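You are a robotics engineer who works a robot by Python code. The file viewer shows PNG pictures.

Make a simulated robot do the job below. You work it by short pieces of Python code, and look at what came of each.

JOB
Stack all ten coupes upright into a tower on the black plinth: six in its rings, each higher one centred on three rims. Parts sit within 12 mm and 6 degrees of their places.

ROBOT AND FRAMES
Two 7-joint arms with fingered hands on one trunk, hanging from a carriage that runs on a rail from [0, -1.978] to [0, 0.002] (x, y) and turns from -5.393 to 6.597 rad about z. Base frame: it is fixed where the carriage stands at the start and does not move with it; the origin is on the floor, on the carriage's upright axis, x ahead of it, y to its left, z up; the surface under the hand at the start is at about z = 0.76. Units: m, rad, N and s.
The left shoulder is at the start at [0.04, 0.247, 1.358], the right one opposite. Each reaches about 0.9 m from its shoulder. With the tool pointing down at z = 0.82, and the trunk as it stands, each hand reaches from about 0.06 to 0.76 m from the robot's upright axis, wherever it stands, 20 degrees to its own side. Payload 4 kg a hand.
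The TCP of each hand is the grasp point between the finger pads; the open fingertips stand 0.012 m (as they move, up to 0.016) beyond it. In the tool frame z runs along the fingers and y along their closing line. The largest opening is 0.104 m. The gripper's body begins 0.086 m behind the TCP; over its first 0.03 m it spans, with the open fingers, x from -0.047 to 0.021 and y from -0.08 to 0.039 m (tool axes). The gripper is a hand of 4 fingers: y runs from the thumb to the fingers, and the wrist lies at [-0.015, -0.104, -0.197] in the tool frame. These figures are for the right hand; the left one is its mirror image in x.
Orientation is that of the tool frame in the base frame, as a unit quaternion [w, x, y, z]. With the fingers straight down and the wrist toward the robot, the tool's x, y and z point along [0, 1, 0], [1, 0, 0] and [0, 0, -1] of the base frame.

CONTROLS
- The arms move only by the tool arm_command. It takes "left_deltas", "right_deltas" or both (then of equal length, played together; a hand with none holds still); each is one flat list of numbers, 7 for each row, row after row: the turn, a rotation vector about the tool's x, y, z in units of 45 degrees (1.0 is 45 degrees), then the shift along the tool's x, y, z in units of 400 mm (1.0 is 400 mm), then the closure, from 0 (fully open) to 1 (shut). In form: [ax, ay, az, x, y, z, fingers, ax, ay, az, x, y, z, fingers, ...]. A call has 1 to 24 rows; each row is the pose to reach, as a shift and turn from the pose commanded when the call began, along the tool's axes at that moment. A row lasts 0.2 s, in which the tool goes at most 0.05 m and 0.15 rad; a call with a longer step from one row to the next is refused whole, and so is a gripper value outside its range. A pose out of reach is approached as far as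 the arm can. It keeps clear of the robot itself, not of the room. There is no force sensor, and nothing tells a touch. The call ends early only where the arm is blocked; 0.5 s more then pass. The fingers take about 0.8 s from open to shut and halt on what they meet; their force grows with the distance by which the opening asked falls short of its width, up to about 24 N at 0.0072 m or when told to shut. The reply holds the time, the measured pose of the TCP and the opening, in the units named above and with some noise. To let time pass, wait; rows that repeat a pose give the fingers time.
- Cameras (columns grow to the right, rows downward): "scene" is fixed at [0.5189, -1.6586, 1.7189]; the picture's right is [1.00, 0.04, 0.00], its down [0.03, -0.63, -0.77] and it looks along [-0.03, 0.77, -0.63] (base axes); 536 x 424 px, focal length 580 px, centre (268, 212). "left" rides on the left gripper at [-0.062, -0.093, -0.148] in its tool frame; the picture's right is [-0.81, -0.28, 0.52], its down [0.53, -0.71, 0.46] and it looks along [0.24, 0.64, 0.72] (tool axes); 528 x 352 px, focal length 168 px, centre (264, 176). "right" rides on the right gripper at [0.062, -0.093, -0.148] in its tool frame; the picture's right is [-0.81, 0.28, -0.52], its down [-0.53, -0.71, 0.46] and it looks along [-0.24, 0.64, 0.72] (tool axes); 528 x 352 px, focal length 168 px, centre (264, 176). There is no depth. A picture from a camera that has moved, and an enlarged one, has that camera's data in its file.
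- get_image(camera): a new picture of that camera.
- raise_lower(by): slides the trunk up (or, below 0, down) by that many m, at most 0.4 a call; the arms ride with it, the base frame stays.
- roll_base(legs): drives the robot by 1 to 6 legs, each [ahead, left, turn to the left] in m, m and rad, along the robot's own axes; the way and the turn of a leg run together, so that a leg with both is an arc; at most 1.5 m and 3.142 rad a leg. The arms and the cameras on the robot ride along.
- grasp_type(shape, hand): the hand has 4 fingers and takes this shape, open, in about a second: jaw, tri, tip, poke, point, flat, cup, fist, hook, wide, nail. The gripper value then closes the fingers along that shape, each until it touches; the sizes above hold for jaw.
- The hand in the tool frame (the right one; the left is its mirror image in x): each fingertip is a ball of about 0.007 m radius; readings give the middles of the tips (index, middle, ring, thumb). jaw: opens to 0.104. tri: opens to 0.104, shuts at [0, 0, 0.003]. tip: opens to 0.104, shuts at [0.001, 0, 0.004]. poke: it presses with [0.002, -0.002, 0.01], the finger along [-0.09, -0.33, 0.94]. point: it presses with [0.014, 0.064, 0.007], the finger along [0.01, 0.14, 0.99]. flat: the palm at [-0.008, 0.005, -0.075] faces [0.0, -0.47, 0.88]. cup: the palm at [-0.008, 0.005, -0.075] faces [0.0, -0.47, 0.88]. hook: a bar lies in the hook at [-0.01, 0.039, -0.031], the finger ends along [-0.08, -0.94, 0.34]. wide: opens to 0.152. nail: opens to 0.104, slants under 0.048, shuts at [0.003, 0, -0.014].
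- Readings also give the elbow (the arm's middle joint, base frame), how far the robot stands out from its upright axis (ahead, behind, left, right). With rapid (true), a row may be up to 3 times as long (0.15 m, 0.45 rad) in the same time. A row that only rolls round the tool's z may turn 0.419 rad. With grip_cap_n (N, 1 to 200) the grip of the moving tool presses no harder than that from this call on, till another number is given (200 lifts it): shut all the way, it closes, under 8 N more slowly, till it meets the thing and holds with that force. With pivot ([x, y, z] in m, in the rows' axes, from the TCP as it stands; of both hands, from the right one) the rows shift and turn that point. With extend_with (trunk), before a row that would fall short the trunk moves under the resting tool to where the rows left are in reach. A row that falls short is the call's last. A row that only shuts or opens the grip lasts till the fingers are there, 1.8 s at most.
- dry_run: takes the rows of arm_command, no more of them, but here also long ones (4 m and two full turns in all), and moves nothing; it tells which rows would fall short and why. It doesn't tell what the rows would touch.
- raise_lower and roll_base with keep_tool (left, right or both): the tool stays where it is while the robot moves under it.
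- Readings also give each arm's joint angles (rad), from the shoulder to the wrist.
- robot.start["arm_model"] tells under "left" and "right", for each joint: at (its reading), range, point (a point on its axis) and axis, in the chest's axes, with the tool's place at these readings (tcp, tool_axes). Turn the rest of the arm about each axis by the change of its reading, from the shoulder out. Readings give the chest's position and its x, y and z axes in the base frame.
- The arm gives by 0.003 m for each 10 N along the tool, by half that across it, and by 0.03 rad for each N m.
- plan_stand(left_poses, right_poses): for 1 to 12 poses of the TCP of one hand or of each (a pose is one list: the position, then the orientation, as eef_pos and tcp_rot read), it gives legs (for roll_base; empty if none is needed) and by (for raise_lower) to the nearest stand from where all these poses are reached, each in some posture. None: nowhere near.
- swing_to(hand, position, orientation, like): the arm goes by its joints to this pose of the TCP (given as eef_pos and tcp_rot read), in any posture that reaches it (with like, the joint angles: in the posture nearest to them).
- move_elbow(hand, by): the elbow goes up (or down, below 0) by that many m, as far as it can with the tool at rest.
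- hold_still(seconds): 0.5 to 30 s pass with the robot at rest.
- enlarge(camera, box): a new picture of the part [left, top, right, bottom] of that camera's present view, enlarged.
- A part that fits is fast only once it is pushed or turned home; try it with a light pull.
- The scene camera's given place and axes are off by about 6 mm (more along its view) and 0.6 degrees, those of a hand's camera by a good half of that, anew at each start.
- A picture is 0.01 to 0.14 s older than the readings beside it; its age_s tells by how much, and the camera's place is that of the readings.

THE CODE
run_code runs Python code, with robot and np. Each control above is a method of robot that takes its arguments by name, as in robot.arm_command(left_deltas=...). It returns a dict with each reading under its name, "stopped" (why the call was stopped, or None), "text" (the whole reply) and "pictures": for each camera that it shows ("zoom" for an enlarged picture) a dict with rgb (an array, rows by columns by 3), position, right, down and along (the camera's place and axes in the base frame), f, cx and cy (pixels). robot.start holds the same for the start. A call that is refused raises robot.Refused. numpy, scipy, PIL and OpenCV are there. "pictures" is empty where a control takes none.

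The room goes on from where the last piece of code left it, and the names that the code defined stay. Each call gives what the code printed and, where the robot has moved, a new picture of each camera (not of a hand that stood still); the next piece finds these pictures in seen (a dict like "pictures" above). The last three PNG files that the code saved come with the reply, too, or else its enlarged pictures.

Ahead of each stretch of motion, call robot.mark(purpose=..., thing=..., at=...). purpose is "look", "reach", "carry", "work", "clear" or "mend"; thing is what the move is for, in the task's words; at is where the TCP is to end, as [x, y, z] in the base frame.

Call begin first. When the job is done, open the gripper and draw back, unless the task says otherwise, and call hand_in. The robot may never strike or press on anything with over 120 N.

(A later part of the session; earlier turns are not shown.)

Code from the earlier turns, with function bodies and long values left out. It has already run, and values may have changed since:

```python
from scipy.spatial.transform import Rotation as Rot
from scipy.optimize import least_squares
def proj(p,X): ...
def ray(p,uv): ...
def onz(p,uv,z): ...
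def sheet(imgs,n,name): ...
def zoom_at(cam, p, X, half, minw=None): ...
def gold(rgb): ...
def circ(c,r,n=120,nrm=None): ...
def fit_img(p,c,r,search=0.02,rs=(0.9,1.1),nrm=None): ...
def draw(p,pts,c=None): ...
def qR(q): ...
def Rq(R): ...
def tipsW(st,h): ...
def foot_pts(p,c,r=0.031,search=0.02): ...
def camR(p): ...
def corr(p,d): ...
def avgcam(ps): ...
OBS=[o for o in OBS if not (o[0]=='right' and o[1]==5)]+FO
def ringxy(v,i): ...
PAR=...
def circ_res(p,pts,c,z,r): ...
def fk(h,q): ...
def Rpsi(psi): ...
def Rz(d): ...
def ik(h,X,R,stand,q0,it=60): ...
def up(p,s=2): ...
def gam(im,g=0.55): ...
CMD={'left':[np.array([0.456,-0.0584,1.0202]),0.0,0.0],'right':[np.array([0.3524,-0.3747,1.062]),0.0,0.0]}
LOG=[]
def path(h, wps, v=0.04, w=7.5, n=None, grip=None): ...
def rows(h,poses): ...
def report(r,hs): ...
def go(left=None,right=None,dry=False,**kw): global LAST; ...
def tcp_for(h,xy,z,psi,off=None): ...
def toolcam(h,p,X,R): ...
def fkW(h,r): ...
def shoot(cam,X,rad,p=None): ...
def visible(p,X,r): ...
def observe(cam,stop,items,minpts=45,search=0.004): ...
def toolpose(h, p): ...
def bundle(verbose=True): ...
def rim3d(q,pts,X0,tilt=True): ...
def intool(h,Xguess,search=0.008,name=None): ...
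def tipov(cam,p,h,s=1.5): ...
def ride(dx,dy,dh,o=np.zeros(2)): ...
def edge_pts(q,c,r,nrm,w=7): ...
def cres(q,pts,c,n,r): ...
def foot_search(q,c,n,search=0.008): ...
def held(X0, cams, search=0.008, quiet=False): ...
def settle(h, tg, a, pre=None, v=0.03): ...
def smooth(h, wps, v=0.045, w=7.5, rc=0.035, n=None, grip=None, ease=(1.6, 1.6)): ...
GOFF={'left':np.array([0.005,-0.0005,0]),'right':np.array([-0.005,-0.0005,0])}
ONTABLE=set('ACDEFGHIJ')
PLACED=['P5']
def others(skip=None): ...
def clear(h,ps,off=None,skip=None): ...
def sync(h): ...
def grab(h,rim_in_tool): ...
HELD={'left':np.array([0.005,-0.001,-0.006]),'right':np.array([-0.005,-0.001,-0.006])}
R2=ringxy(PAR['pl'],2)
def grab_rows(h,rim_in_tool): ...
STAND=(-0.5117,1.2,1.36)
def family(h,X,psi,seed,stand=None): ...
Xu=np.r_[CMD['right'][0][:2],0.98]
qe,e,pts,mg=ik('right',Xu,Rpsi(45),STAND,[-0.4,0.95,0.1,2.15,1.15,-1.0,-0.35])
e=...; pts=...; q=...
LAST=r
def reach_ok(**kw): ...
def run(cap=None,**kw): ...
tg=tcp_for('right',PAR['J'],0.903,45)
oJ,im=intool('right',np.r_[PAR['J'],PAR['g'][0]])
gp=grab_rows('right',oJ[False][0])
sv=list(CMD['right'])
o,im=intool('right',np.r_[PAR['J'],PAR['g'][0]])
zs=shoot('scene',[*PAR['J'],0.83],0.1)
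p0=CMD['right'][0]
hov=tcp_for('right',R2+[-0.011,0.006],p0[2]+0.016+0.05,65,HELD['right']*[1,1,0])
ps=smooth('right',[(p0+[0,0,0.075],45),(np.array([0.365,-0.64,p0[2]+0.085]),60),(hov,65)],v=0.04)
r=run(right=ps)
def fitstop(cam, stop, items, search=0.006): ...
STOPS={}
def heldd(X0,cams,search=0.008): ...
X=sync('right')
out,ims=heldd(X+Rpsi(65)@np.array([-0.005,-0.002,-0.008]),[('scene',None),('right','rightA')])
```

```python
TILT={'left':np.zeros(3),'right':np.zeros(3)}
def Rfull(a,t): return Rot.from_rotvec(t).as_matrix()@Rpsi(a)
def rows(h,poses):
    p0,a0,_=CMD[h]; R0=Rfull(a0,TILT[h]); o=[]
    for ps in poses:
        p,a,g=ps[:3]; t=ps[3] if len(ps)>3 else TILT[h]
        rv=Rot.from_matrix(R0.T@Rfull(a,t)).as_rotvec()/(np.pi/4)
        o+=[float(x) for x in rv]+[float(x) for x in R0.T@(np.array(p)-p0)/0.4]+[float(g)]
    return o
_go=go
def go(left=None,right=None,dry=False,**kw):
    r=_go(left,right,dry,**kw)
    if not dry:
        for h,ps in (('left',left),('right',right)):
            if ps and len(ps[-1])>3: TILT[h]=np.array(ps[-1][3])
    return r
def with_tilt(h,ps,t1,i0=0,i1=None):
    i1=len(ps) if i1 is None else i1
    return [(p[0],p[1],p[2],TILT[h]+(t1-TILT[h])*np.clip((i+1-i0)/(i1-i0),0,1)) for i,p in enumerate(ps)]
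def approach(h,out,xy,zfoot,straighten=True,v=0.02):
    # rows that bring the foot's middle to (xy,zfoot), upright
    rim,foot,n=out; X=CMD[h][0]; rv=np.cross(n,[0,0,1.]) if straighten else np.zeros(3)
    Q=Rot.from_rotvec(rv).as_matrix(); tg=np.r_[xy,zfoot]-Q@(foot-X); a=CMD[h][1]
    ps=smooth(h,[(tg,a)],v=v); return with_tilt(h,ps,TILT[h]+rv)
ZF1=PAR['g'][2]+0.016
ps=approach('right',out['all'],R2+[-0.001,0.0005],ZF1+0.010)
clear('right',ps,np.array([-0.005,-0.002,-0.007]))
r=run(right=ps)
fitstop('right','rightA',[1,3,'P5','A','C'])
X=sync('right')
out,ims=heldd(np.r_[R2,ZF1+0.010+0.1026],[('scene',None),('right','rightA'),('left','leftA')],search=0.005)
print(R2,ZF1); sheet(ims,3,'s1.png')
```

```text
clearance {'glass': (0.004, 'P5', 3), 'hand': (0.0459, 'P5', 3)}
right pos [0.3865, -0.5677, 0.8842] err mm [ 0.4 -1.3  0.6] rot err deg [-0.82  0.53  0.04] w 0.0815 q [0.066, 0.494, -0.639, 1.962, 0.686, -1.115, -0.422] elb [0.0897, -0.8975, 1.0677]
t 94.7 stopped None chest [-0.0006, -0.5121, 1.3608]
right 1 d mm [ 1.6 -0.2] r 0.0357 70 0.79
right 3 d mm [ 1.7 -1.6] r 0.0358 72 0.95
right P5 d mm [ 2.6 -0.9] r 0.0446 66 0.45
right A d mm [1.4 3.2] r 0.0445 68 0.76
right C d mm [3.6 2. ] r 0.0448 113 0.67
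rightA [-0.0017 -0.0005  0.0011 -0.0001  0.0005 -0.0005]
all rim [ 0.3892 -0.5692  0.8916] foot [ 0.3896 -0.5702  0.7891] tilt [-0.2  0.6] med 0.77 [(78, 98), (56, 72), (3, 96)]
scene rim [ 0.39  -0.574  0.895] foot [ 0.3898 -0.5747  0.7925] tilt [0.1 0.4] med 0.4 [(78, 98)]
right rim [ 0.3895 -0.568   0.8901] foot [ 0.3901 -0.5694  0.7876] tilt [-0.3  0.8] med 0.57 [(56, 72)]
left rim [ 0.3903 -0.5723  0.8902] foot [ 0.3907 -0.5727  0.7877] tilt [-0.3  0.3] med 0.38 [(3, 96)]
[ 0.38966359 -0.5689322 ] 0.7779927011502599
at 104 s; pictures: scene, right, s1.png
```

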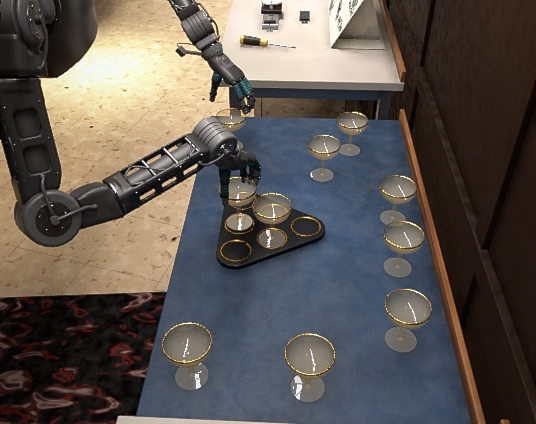

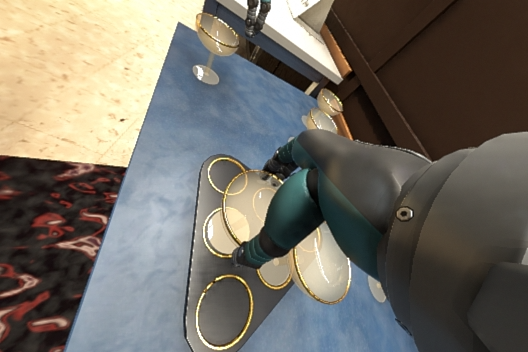

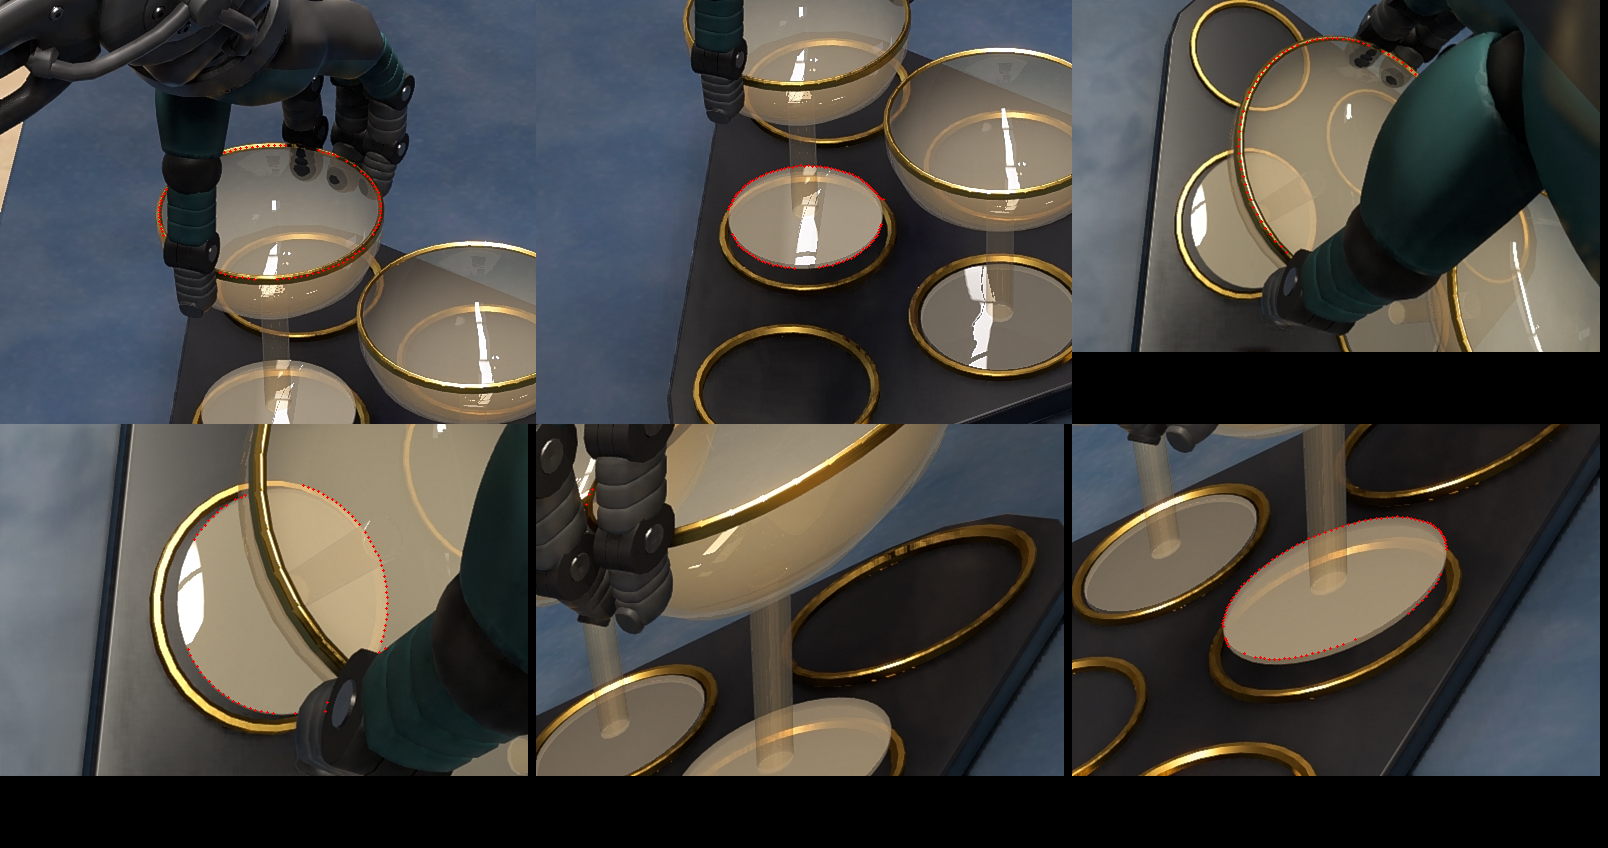

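```python
def down_rows(h,d):
    p0,a,g=CMD[h]; d=np.array(d,float)
    return [(p0+d*[fx,fx,fz],a,g) for fx,fz in ((0.7,0.3),(1,0.65),(1,0.9),(1,1))]
ps=down_rows('right',[0,0.001,-0.0106])
r=run(right=ps)
out,ims=heldd(np.r_[R2,ZF1+0.1026],[('scene',None),('left','leftA')],search=0.004)
sheet(ims,2,'s1.png')
```

```text
right pos [0.3863, -0.5649, 0.8729] err mm [-0.4  0.3 -1.5] rot err deg [-0.82  0.53  0.04] w 0.0813 q [0.063, 0.489, -0.648, 1.936, 0.681, -1.091, -0.433] elb [0.0887, -0.8941, 1.0651]
t 107.3 stopped None chest [-0.0006, -0.5121, 1.3608]
all rim [ 0.389  -0.5682  0.882 ] foot [ 0.3898 -0.5687  0.7795] tilt [-0.4  0.3] med 0.48 [(80, 13), (6, 18)]
scene rim [ 0.3888 -0.5661  0.8804] foot [ 0.3893 -0.5667  0.7779] tilt [-0.3  0.3] med 0.41 [(80, 13)]
left rim [ 0.3899 -0.568   0.8814] foot [ 0.3901 -0.5693  0.7789] tilt [-0.1  0.7] med 0.4 [(6, 18)]
at 111 s; pictures: scene, right, s1.png
```

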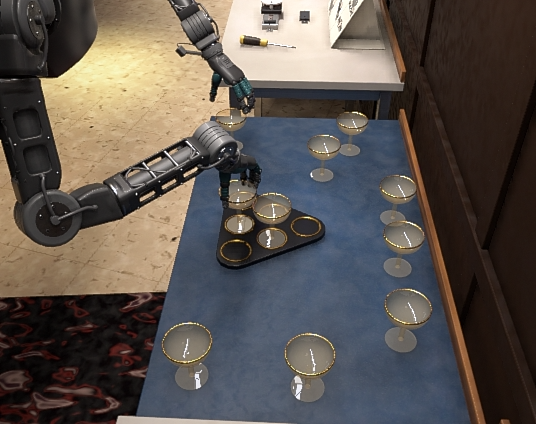

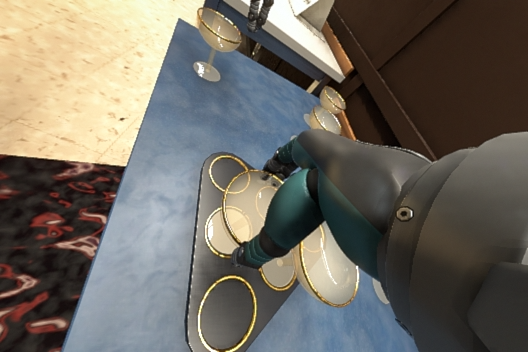

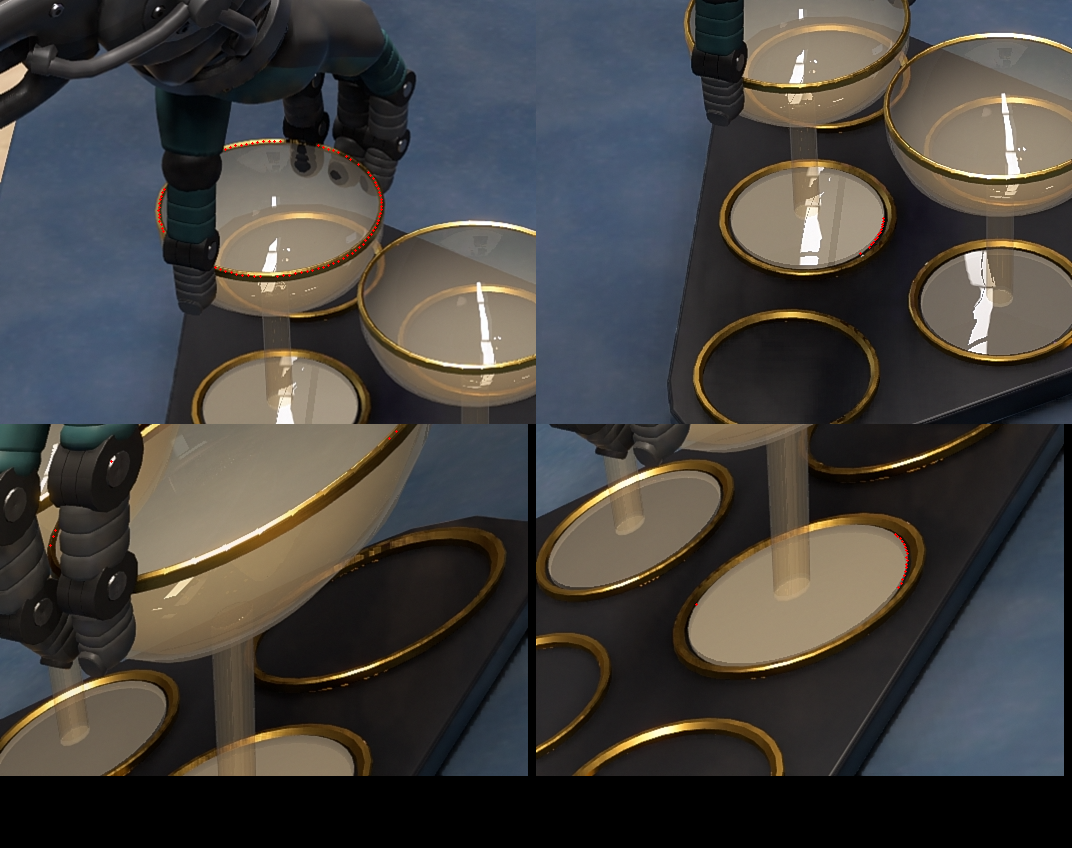

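```python
h='right'; p0=CMD[h][0]-[0,0,0.001]; a=CMD[h][1]
robot.mark(purpose='clear',thing='coupe',at=[float(x) for x in p0+[0,0,0.06]])
r=run(right=[(p0,a,1.0),(p0,a,0.0)]); print(r['right_fingertips'])
PAR['P2']=np.r_[R2,PAR['P5'][2]]; PLACED.append('P2')
def sim(h,ps,q=None,X=None,a=None,show=True,stand=None):
    q=np.array(LAST[h+'_joint angles']) if q is None else np.array(q); X=CMD[h][0] if X is None else np.array(X); a=CMD[h][1] if a is None else a
    mm=9;me=0; j2=0
    for p in ps:
        n=int(max(np.linalg.norm(np.array(p[0])-X)/0.015,abs(p[1]-a)/3))+1
        for t in np.arange(1,n+1)/n:
            q,e,pts,mg=ik(h,X+(np.array(p[0])-X)*t,Rpsi(a+(p[1]-a)*t),stand or STAND,q,15); mm=min(mm,mg); me=max(me,e); j2=max(j2,q[1])
        X=np.array(p[0]);a=p[1]
    if show: print(h,'end q',q.round(2),'elb',pts[3].round(2),'min margin',round(mm,2),'err',round(me,4),'max j2',round(j2,2))
    return q
sim('left',[([0.47,-0.618,0.95],-24),([0.331,-0.194,0.95],-30),([0.331,-0.194,0.905],-30)],q=[0.485,0.075,-1.114,1.482,0.045,-1.136,0.733],X=[0.47,-0.618,0.875],a=-24)
sim('right',[([0.4,-0.836,0.935],45),([0.365,-0.64,0.945],60),([0.371,-0.562,0.923],65)],q=[-0.358,0.859,-0.082,1.871,1.157,-0.808,-0.667],X=[0.398,-0.838,0.857],a=45)
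print('to I')
for psi in (30,10,-10,-30):
    q=sim('right',[(p0+[0,0,0.06],65),([0.335,-1.0,0.94],psi),([0.335,-1.0,0.86],psi)])
    q=sim('right',[([0.335,-1.0,0.92],psi),([0.385,-0.68,0.92],-30),([0.39,-0.664,0.876],-30)],q=q,X=[0.335,-1,0.86],a=psi)
print('A to R4')
sim('left',[([0.331,-0.194,0.86],-30),([0.331,-0.194,0.91],-30),([0.475,-0.51,0.92],-27)])
```

```text
right pos [0.3858, -0.5648, 0.8733] err mm [-0.9  0.4 -0.1] rot err deg [-0.82  0.53  0.04] w 0.1026 q [0.065, 0.487, -0.648, 1.93, 0.681, -1.089, -0.435] elb [0.0887, -0.8941, 1.0651]
t 113.1 stopped None chest [-0.0006, -0.5121, 1.3608]
[[0.0064, 0.0565, 0.0027], [-0.0116, 0.059, 0.0043], [-0.028, 0.0594, 0.0007], [0.0, -0.0599, 0.0012]]
left end q [-0.08  1.52 -0.78  2.21  0.39 -0.38  0.77] elb [0.05 0.06 1.32] min margin 0.18 err 0.0 max j2 1.67
right end q [ 0.05  0.53 -0.63  2.09  0.68 -1.18 -0.35] elb [ 0.09 -0.91  1.07] min margin 0.29 err 0.0 max j2 0.96
to I
right end q [-0.75  0.84  0.39  1.76  1.46 -0.76 -0.91] elb [-0.07 -1.01  1.19] min margin 0.26 err 0.0 max j2 0.97
right end q [-0.36 -0.04 -0.35  2.06 -0.64 -1.3   0.86] elb [-0.04 -0.74  1.05] min margin 0.19 err 0.0 max j2 0.86
right end q [-0.79  0.74  0.41  1.88  1.08 -0.66 -0.37] elb [-0.09 -0.99  1.18] min margin 0.25 err 0.0 max j2 0.87
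right end q [-0.36 -0.05 -0.35  2.06 -0.64 -1.29  0.86] elb [-0.04 -0.73  1.05] min margin 0.19 err 0.0 max j2 0.76
right end q [-0.73  0.56  0.42  1.97  0.62 -0.75  0.12] elb [-0.11 -0.95  1.14] min margin 0.21 err 0.0 max j2 0.78
right end q [-0.35 -0.03 -0.36  2.06 -0.63 -1.3   0.87] elb [-0.04 -0.74  1.05] min margin 0.19 err 0.0 max j2 0.59
right end q [-0.64  0.39  0.4   2.02  0.25 -0.92  0.49] elb [-0.11 -0.9   1.11] min margin 0.18 err 0.0 max j2 0.7
right end q [-0.34  0.01 -0.38  2.06 -0.62 -1.33  0.9 ] elb [-0.04 -0.75  1.04] min margin 0.2 err 0.0 max j2 0.43
A to R4
left end q [ 0.44  0.37 -0.98  1.8   0.25 -1.17  0.56] elb [ 0.18 -0.16  1.09] min margin 0.28 err 0.0 max j2 1.54
at 113 s; pictures: scene, right
```

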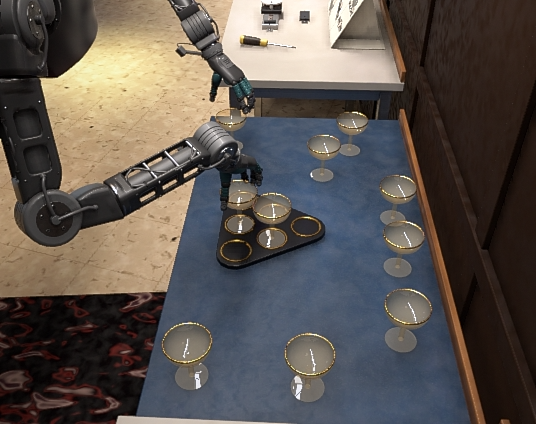

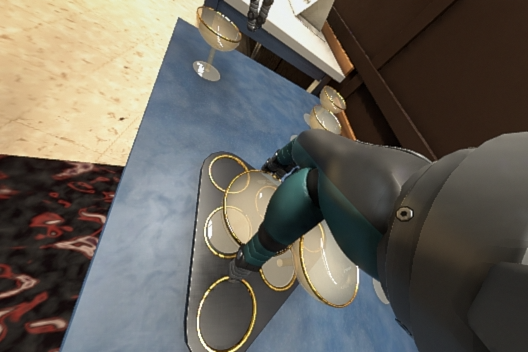

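```python
h='right'; p0=CMD[h][0]
tg=tcp_for(h,PAR['I'],0.905,15)
ps=smooth(h,[(p0+[0,0,0.075],65),(tg+[0,0,0.04],15),(tg,15)]); ps=with_tilt(h,ps,np.zeros(3),3)
clear(h,ps); sim(h,ps)
robot.mark(purpose='reach',thing='coupe',at=[float(x) for x in tg])
r=run(right=ps)
fitstop('right','rightA',['I','H','G','F','P5','P2',3])
out,ims=heldd(PAR['P2'],[('scene',None),('right','rightA'),('left','leftA')],search=0.004)
PAR['P2']=out['all'][0].copy()
oA,im=intool('left',np.r_[PAR['A'],PAR['g'][0]])
gp=grab_rows('left',oA[False][0])
robot.mark(purpose='reach',thing='coupe',at=[float(x) for x in gp[-1][0]])
r=run(left=gp,cap=7); print(r['left_fingertips']); ONTABLE.discard('A')
o,im=intool('left',np.r_[PAR['A'],PAR['g'][0]])
zs=shoot('scene',[*PAR['A'],0.83],0.1)
sheet([zs['rgb'],im,ims[1],ims[3]],2,'s1.png')
```

```text
clearance {'glass': (9, None), 'hand': (0.0035, 'P2', 0)}
right end q [-0.85  0.76  0.53  1.97  1.17 -0.77 -0.45] elb [-0.1  -1.    1.19] min margin 0.24 err 0.0001 max j2 0.89
right pos [0.3304, -0.9925, 0.906] err mm [-3.8  3.7  1. ] rot err deg [-0.27  0.21  0.27] w 0.1025 q [-0.848, 0.74, 0.532, 1.984, 1.159, -0.782, -0.452] elb [-0.1092, -0.9935, 1.1881]
t 118.2 stopped None chest [-0.0006, -0.5121, 1.3613]
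right I d mm [-0.4 -0.2] r 0.0443 71 0.43
right H d mm [ 4.1 43.5] r 0.0 64 0.78
right G d mm [ 0.4 -0.6] r 0.0445 99 0.73
right F d mm [ 0.5 -0.5] r 0.0444 118 0.71
P5 not in view
P2 not in view
right 3 d mm [-0.1  0.1] r 0.035 46 0.97
rightA [-0.0001 -0.0002  0.0003  0.0005 -0.0004 -0.0005]
all rim [ 0.3905 -0.5682  0.8812] foot [ 0.3903 -0.5673  0.7787] tilt [ 0.1 -0.5] med 0.7 [(116, 3), (0, 27), (27, 33)]
scene rim [ 0.3898 -0.5625  0.8765] foot [ 0.3896 -0.5612  0.774 ] tilt [ 0.1 -0.7] med 0.29 [(116, 3)]
right rim [ 0.3915 -0.5535  0.8744] foot [ 0.3926 -0.5617  0.7722] tilt [-0.6  4.6] med 0.17 [(0, 27)]
left rim [ 0.391  -0.5687  0.8807] foot [ 0.391  -0.5684  0.7783] tilt [-0.  -0.2] med 0.18 [(27, 33)]
left rim in tool mm [ 4.2 -0.7 41. ] world [ 0.3347 -0.1903  0.8654] tilt deg [-0.  0.] rms 0.34 74
left rim in tool mm [ 4.4 -0.1 42.4] world [ 0.3353 -0.1904  0.8641] tilt deg [-0.5  0.8] rms 0.28 74
tcp by camera [ 0.3331 -0.1944  0.9064]
left pos [0.3287, -0.1964, 0.8618] err mm [-3.8 -1.4  2. ] rot err deg [ 0.16 -0.04  0.16] w 0.0785 q [-0.103, 1.388, -0.803, 2.096, 0.323, -0.374, 0.723] elb [0.0407, 0.0517, 1.2781]
t 131.5 stopped None chest [-0.0006, -0.5121, 1.3613]
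[[-0.0056, 0.0463, 0.0046], [0.0123, 0.0511, 0.0036], [0.0274, 0.0456, 0.0002], [-0.0017, -0.0476, 0.003]]
left rim in tool mm [ 7.8 -0.6 -5.1] world [ 0.3313 -0.189   0.8653] tilt deg [-0.  0.] rms 0.36 59
left rim in tool mm [ 7.8 -0.5 -4.5] world [ 0.3315 -0.1891  0.8647] tilt deg [0.1 1. ] rms 0.24 59
tcp by camera [ 0.328  -0.1961  0.8601]
at 131 s; pictures: scene, right, left, s1.png
```

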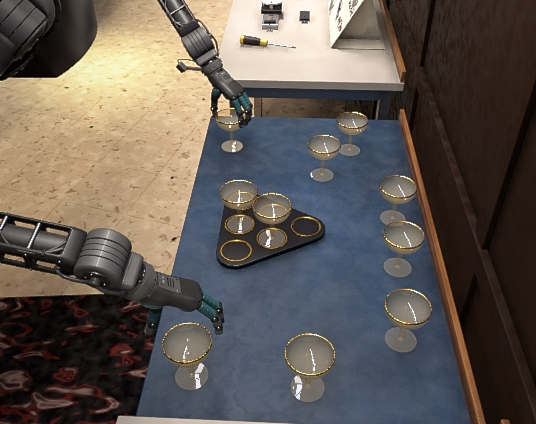

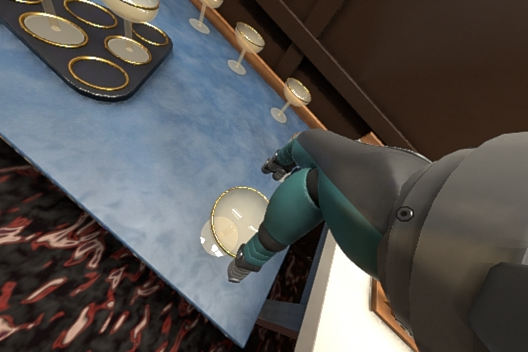

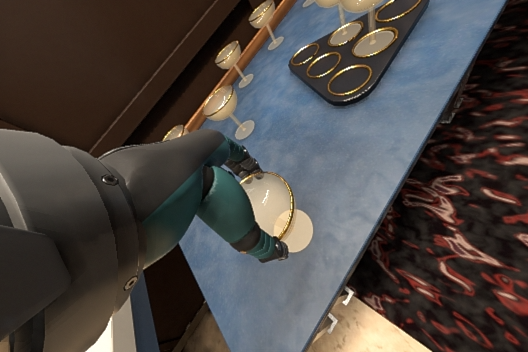

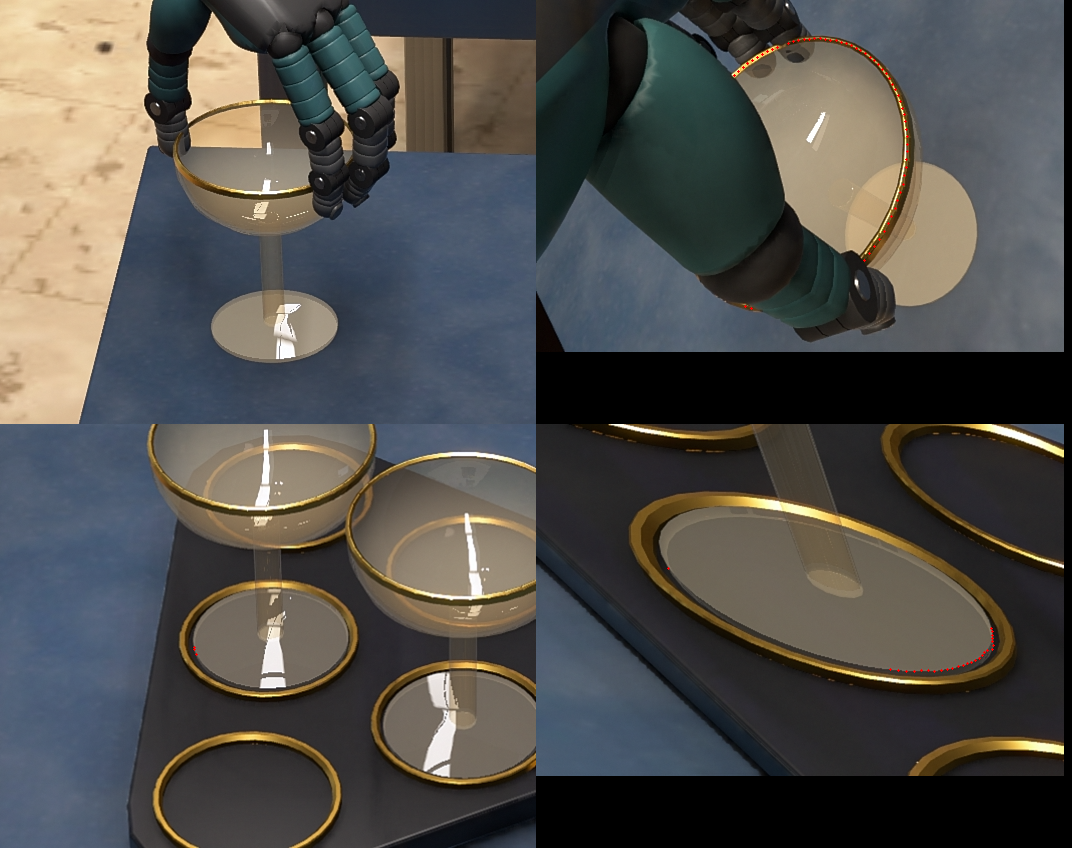

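```python
def dirv(d): return np.array([np.cos(np.radians(d)),np.sin(np.radians(d))])
h='left'; off=o[False][0]; p0=CMD[h][0]; R4=ringxy(PAR['pl'],4)
hov=tcp_for(h,R4+0.012*dirv(60),p0[2]+0.016+0.03,-27,off*[1,1,0])
ps=smooth(h,[(p0+[0,0,0.06],-30),(hov+np.r_[0.04*dirv(80),0.015],-27),(hov,-27)],v=0.04)
clear(h,ps,off); sim(h,ps)
robot.mark(purpose='carry',thing='coupe',at=[float(x) for x in tcp_for(h,R4,0.876,-27,off*[1,1,0])])
r=run(left=ps)
fitstop('left','leftA',[1,3,6,'P5','P2','H','D'])
X=sync('left')
out,ims=heldd(X+Rpsi(-27)@off,[('scene',None),('left','leftA')])
print(R4); sheet(ims,2,'s1.png')
```

```text
clearance {'glass': (0.0195, 'P2', 11), 'hand': (0.034, 'P2', 11)}
left end q [ 0.45  0.36 -1.01  1.76  0.23 -1.14  0.58] elb [ 0.18 -0.17  1.08] min margin 0.27 err 0.0002 max j2 1.51
left pos [0.4736, -0.517, 0.9047] err mm [-1.4  1.3 -1.1] rot err deg [ 0.26  0.02 -0.07] w 0.08 q [0.429, 0.347, -0.991, 1.761, 0.216, -1.145, 0.562] elb [0.1786, -0.1744, 1.0822]
t 134.5 stopped None chest [-0.0006, -0.512, 1.3613]
left 1 d mm [0.2 0.8] r 0.0357 85 0.88
left 3 d mm [0.9 0.7] r 0.0348 40 0.9
left 6 d mm [0.5 0.6] r 0.0354 39 0.5
left P5 d mm [0.5 0.1] r 0.0441 114 0.84
left P2 d mm [0.  1.1] r 0.0439 109 0.7
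H not in view
left D d mm [1.2 1.3] r 0.0443 62 0.54
leftA [ 0.0007 -0.0001  0.0002  0.0005  0.0001 -0.0002]
all rim [ 0.4782 -0.5108  0.9091] foot [ 0.4787 -0.5089  0.8067] tilt [-0.3 -1.1] med 0.51 [(74, 74), (56, 79)]
scene rim [ 0.4782 -0.5141  0.9115] foot [ 0.4788 -0.5124  0.8091] tilt [-0.3 -1. ] med 0.52 [(74, 74)]
left rim [ 0.4784 -0.5109  0.9088] foot [ 0.4788 -0.5089  0.8064] tilt [-0.2 -1.1] med 0.51 [(56, 79)]
[ 0.472013   -0.52144126]
at 135 s; pictures: scene, left, s1.png
```

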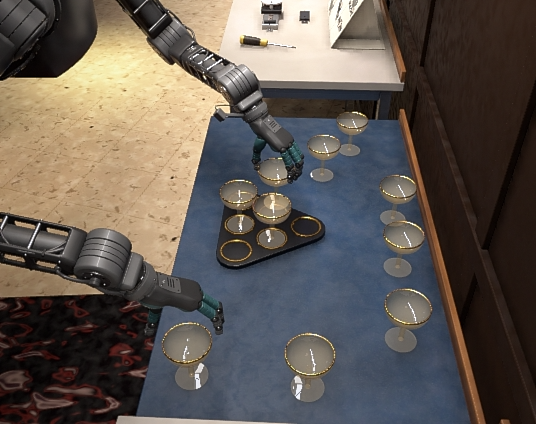

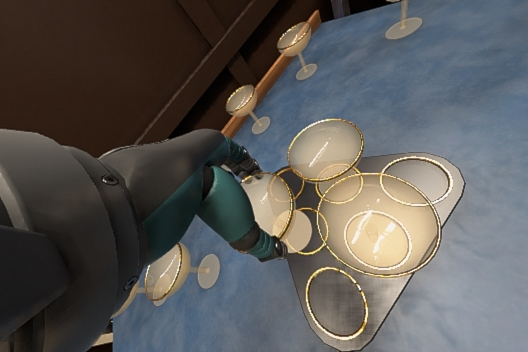

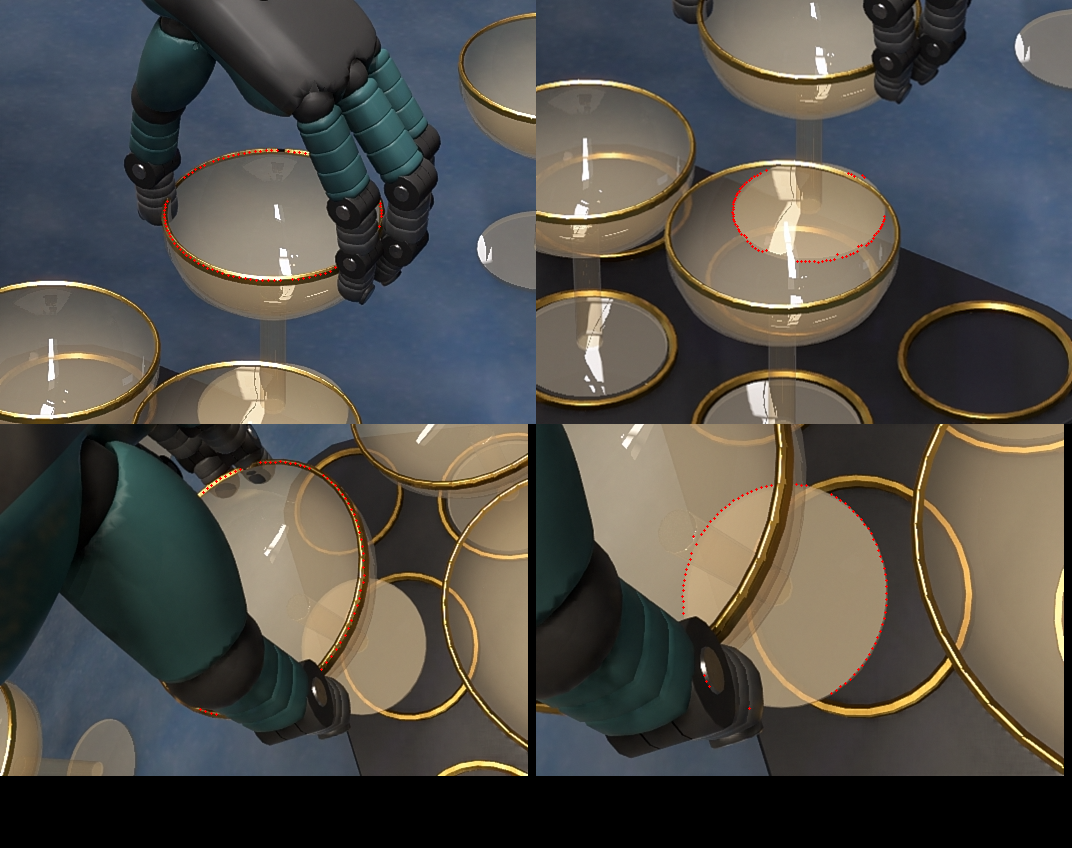

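```python
def near_ring(h,out,Rxy,away,items,extra=[]):
    ps=approach(h,out['all'],Rxy+0.0015*dirv(away),ZF1+0.009)
    r=run(**{h:ps})
    fitstop(h,h+'A',items); sync(h)
    out,ims=heldd(np.r_[Rxy,ZF1+0.009+0.1026],[('scene',None),(h,h+'A')]+extra,search=0.006)
    print('to go mm',((np.r_[Rxy,ZF1]-out['all'][1])*1000).round(1)); sheet(ims,2,'s1.png'); return out
out=near_ring('left',out,R4,60,[1,3,6,'P5','P2','D'])
```

```text
left pos [0.468, -0.528, 0.8881] err mm [-1.  -0.9  2.2] rot err deg [-0.71 -0.16  0.09] w 0.08 q [0.417, 0.332, -1.019, 1.717, 0.188, -1.089, 0.592] elb [0.1731, -0.1796, 1.0786]
t 135.4 stopped None chest [-0.001, -0.5111, 1.3618]
left 1 d mm [1. 1.] r 0.0358 87 0.92
left 3 d mm [1.7 0.3] r 0.0349 38 0.91
left 6 d mm [2.  0.3] r 0.0355 21 0.36
left P5 d mm [ 1.7 -0.3] r 0.0444 105 0.75
left P2 d mm [0.7 1.1] r 0.0441 108 0.67
left D d mm [2.5 1.4] r 0.0449 45 0.3
leftA [ 0.0014  0.0002  0.0002 -0.0005 -0.0002  0.0001]
all rim [ 0.473  -0.5216  0.8911] foot [ 0.4737 -0.5216  0.7886] tilt [-0.4 -0. ] med 0.67 [(67, 74), (52, 88)]
scene rim [ 0.4729 -0.5224  0.8918] foot [ 0.4736 -0.5224  0.7893] tilt [-0.3 -0. ] med 0.5 [(67, 74)]
left rim [ 0.474  -0.5217  0.8893] foot [ 0.4746 -0.5216  0.7868] tilt [-0.4 -0.1] med 0.56 [(52, 88)]
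to go mm [ -1.7   0.1 -10.7]
at 135 s; pictures: scene, left, s1.png
```

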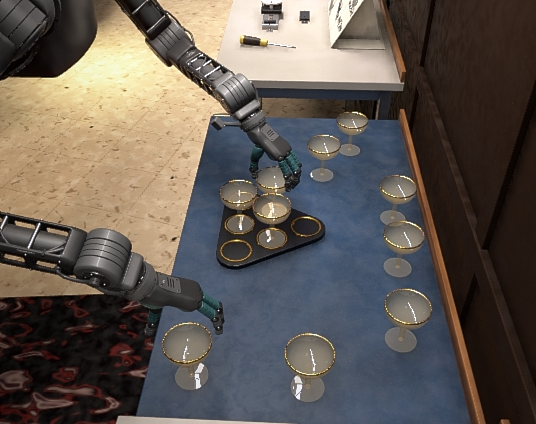

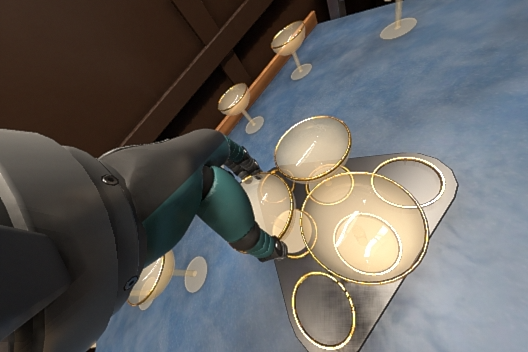

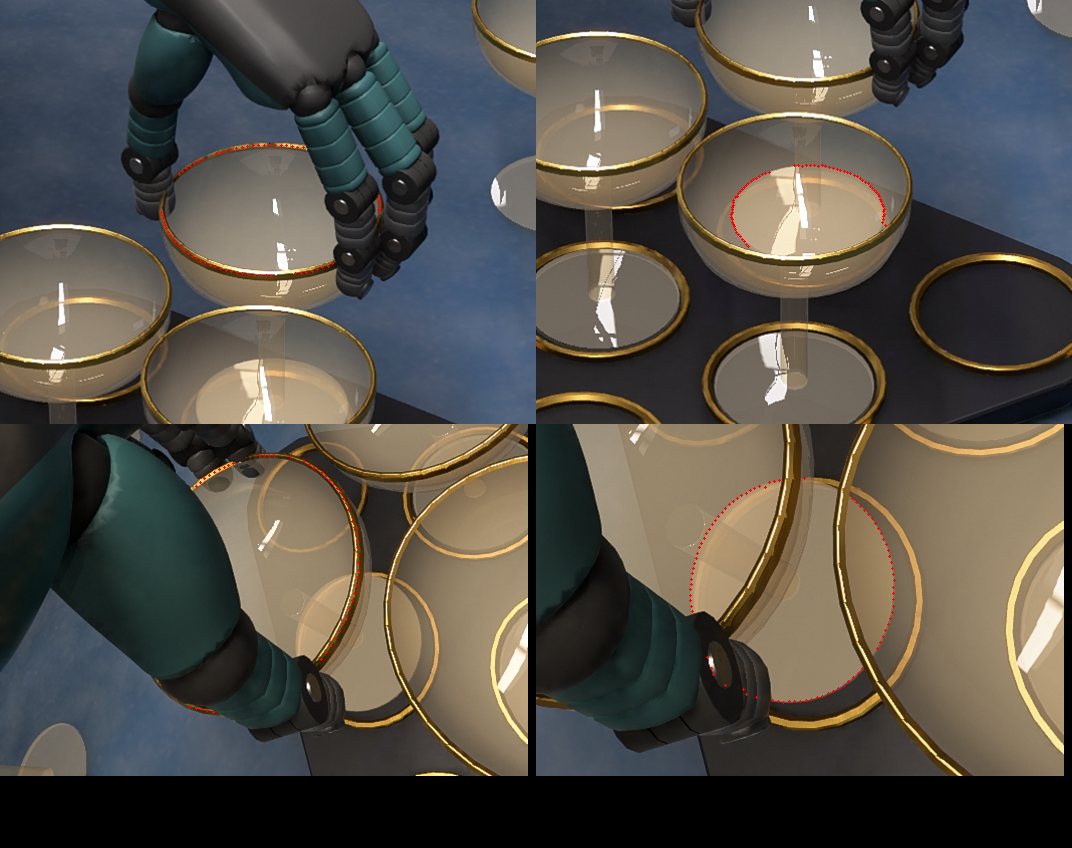

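```python
def seat(h,out,Rxy,zf,items,extra=[]):
    d=np.r_[Rxy,zf]-out['all'][1]
    r=run(**{h:down_rows(h,d)})
    fitstop(h,h+'A',items); sync(h)
    out,ims=heldd(np.r_[Rxy,zf+0.1026],[('scene',None),(h,h+'A')]+extra,search=0.004)
    print('rim off mm',((np.r_[Rxy,zf+0.1026]-out['all'][0])*1000).round(1)); sheet(ims,2,'s1.png'); return out
out=seat('left',out,R4,ZF1,[1,3,6,'P5','P2','D'])
```

```text
left pos [0.4646, -0.5283, 0.8761] err mm [-3.6  0.1 -1.2] rot err deg [-0.86 -0.13  0.09] w 0.08 q [0.403, 0.333, -1.025, 1.703, 0.175, -1.065, 0.597] elb [0.171, -0.1775, 1.0768]
t 136.5 stopped None chest [-0.001, -0.5113, 1.3618]
left 1 d mm [-0.1  1.1] r 0.0357 88 0.92
left 3 d mm [0.6 1.2] r 0.0349 39 0.91
left 6 d mm [0.2 0.9] r 0.0355 18 0.36
left P5 d mm [-0.1  0.7] r 0.0441 94 0.83
left P2 d mm [-0.6  1.8] r 0.0438 108 0.72
left D d mm [-45.7  -4.4] r -0.0 60 0.97
leftA [ 0.0006 -0.0013  0.0002 -0.0008 -0.0009  0.0013]
all rim [ 0.4698 -0.5209  0.8811] foot [ 0.4705 -0.5206  0.7786] tilt [-0.4 -0.2] med 0.57 [(67, 71), (58, 67)]
scene rim [ 0.4696 -0.5199  0.8803] foot [ 0.4704 -0.5199  0.7779] tilt [-0.5 -0. ] med 0.59 [(67, 71)]
left rim [ 0.4699 -0.521   0.8808] foot [ 0.4707 -0.5206  0.7783] tilt [-0.4 -0.2] med 0.49 [(58, 67)]
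rim off mm [ 2.3 -0.5 -0.5]
at 137 s; pictures: scene, left, s1.png
```

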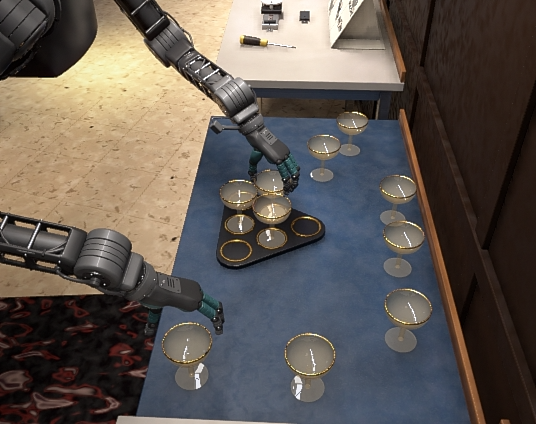

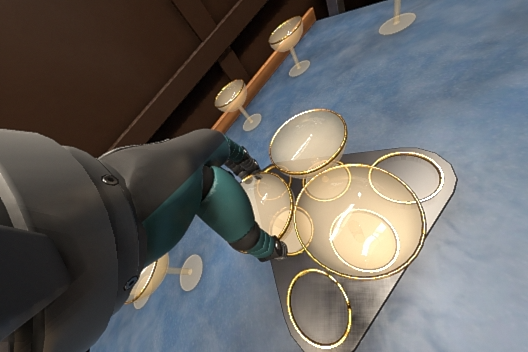

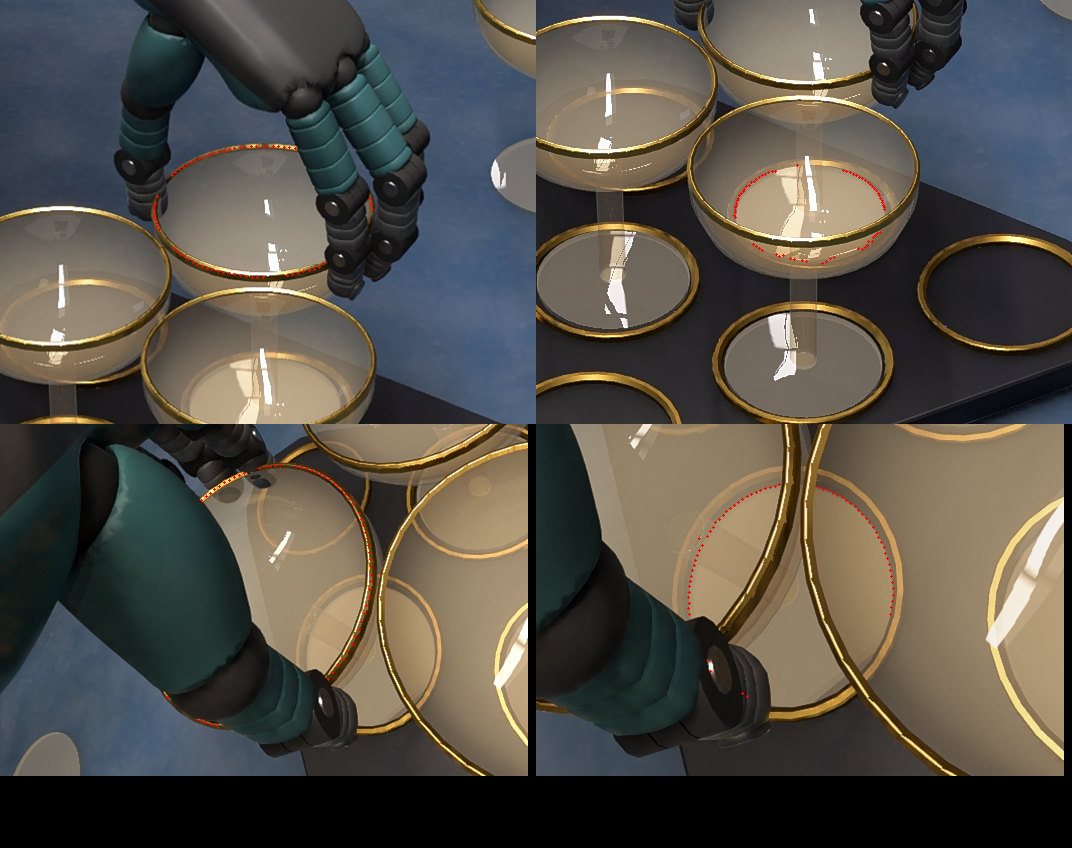

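```python
_fit_img=fit_img
def fit_img(p,c,r,search=0.02,rs=(0.9,1.1),nrm=None):
    x,pts,sc=_fit_img(p,c,r,search,rs,nrm)
    if abs(x[2]/r-1)>0.06 or np.abs(x[:2]-np.array(c[:2])).max()>search+0.003 or len(pts)==0: return np.array([c[0],c[1],r]),np.zeros((0,2)),0
    return x,pts,sc
def release(h,dz=0.0):
    p0,a,_=CMD[h]; robot.mark(purpose='clear',thing='coupe',at=[float(x) for x in p0+[0,0,0.06]])
    p1=p0+[0,0,dz]
    r=run(**{h:([(p1,a,1.0)] if dz else [])+[(p1,a,0.0)]}); print(r[h+'_fingertips']); return r
def to_next(h,k,psi,zup=0.075,via=[],zh=0.897):
    p0,a,_=CMD[h]; tg=tcp_for(h,PAR[k],zh,psi)
    ps=smooth(h,[(p0+[0,0,zup],a)]+via+[(tg+[0,0,0.05],psi),(tg,psi)],ease=(2.2,1.8)); ps=with_tilt(h,ps,np.zeros(3),3,len(ps)-2)
    clear(h,ps[2:]); q=sim(h,ps); return ps,q
def pick(h,k):
    X=np.r_[PAR[k],PAR['g'][0]]; o,im=intool(h,X)
    assert np.abs(o[False][0][:2]-GOFF[h][:2]).max()<0.009
    sync(h); a=CMD[h][1]; tg=CMD[h][0]+Rpsi(a)@(o[False][0]-np.r_[GOFF[h][:2],-0.006]); z0=CMD[h][0][2]
    gp=smooth(h,[(np.r_[tg[:2],max(tg[2]+0.022,z0-0.016)],a),(tg,a)],v=0.018,rc=0.008)+[(tg,a,1.0)]
    robot.mark(purpose='reach',thing='coupe',at=[float(x) for x in tg])
    r=run(cap=7,**{h:gp}); print(r[h+'_fingertips']); ONTABLE.discard(k)
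    o,im=intool(h,X); zs=shoot('scene',[*PAR[k],0.83],0.1); sheet([zs['rgb'],im],2,'s1.png'); return o[False][0]
release('left'); PAR['P4']=np.r_[0.4705,-0.5206,PAR['P5'][2]]; PLACED.append('P4')
R1=ringxy(PAR['pl'],1); R3=ringxy(PAR['pl'],3); R6=ringxy(PAR['pl'],6)
ps,q=to_next('left','D',-5)
sim('left',[([0.6,-0.325,0.86],-5),([0.6,-0.325,0.91],-5),([0.42,-0.39,0.915],22),([0.385,-0.465,0.9],28),([0.39,-0.474,0.876],28)],q=q,X=ps[-1][0],a=-5)
robot.mark(purpose='reach',thing='coupe',at=[float(x) for x in ps[-1][0]])
r=run(left=ps)
offR=pick('right','I')
```

```text
left pos [0.4645, -0.5282, 0.8761] err mm [-1.1 -0.8 -0.3] rot err deg [-0.77 -0.07  0.09] w 0.0988 q [0.403, 0.333, -1.025, 1.703, 0.176, -1.066, 0.597] elb [0.171, -0.1775, 1.0768]
t 141.7 stopped None chest [-0.001, -0.5113, 1.3618]
[[-0.0059, 0.0589, 0.003], [0.0111, 0.0596, 0.0043], [0.0272, 0.0598, -0.0002], [0.0009, -0.0599, 0.0012]]
clearance {'glass': (9, None), 'hand': (0.0081, 'P4', 0)}
left end q [ 0.5   0.49 -0.76  1.51  0.33 -1.04  0.6 ] elb [ 0.19 -0.13  1.11] min margin 0.66 err 0.0002 max j2 0.51
left end q [ 0.13  0.21 -0.98  1.85 -0.41 -1.66  1.4 ] elb [ 0.09 -0.22  1.04] min margin 0.29 err 0.0 max j2 0.51
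left pos [0.5997, -0.3321, 0.8969] err mm [-0.2 -1.  -0.1] rot err deg [ 0.08 -0.08 -0.11] w 0.0968 q [0.496, 0.48, -0.745, 1.504, 0.33, -1.033, 0.585] elb [0.1902, -0.1287, 1.11]
t 144.2 stopped None chest [-0.0011, -0.5113, 1.362]
right rim in tool mm [-7.4  0.7 40.9] world [ 0.3362 -1.001   0.8647] tilt deg [-0.  0.] rms 0.24 69
right rim in tool mm [-7.6  1.2 42. ] world [ 0.3367 -1.0011  0.8635] tilt deg [-0.6 -0.3] rms 0.21 69
tcp by camera [ 0.3336 -0.9938  0.9055]
right pos [0.3332, -0.9974, 0.8592] err mm [-2.2 -1.6  0.6] rot err deg [-0.18  0.14  0.27] w 0.0907 q [-0.768, 0.735, 0.41, 1.854, 1.162, -0.7, -0.529] elb [-0.0926, -0.9898, 1.1751]
t 148.1 stopped None chest [-0.001, -0.5113, 1.3619]
[[0.0059, 0.0514, 0.005], [-0.0109, 0.0466, 0.0038], [-0.0267, 0.0475, 0.0002], [0.0, -0.0554, 0.0021]]
right rim in tool mm [-4.1 -2.  -5.9] world [ 0.3356 -1.0026  0.8656] tilt deg [-0. -0.] rms 0.31 60
right rim in tool mm [-4.5 -0.4 -3.2] world [ 0.3371 -1.0025  0.8629] tilt deg [-1.2 -0.7] rms 0.25 60
tcp by camera [ 0.3364 -0.9981  0.8597]
at 150 s; pictures: scene, right, left, s1.png
```

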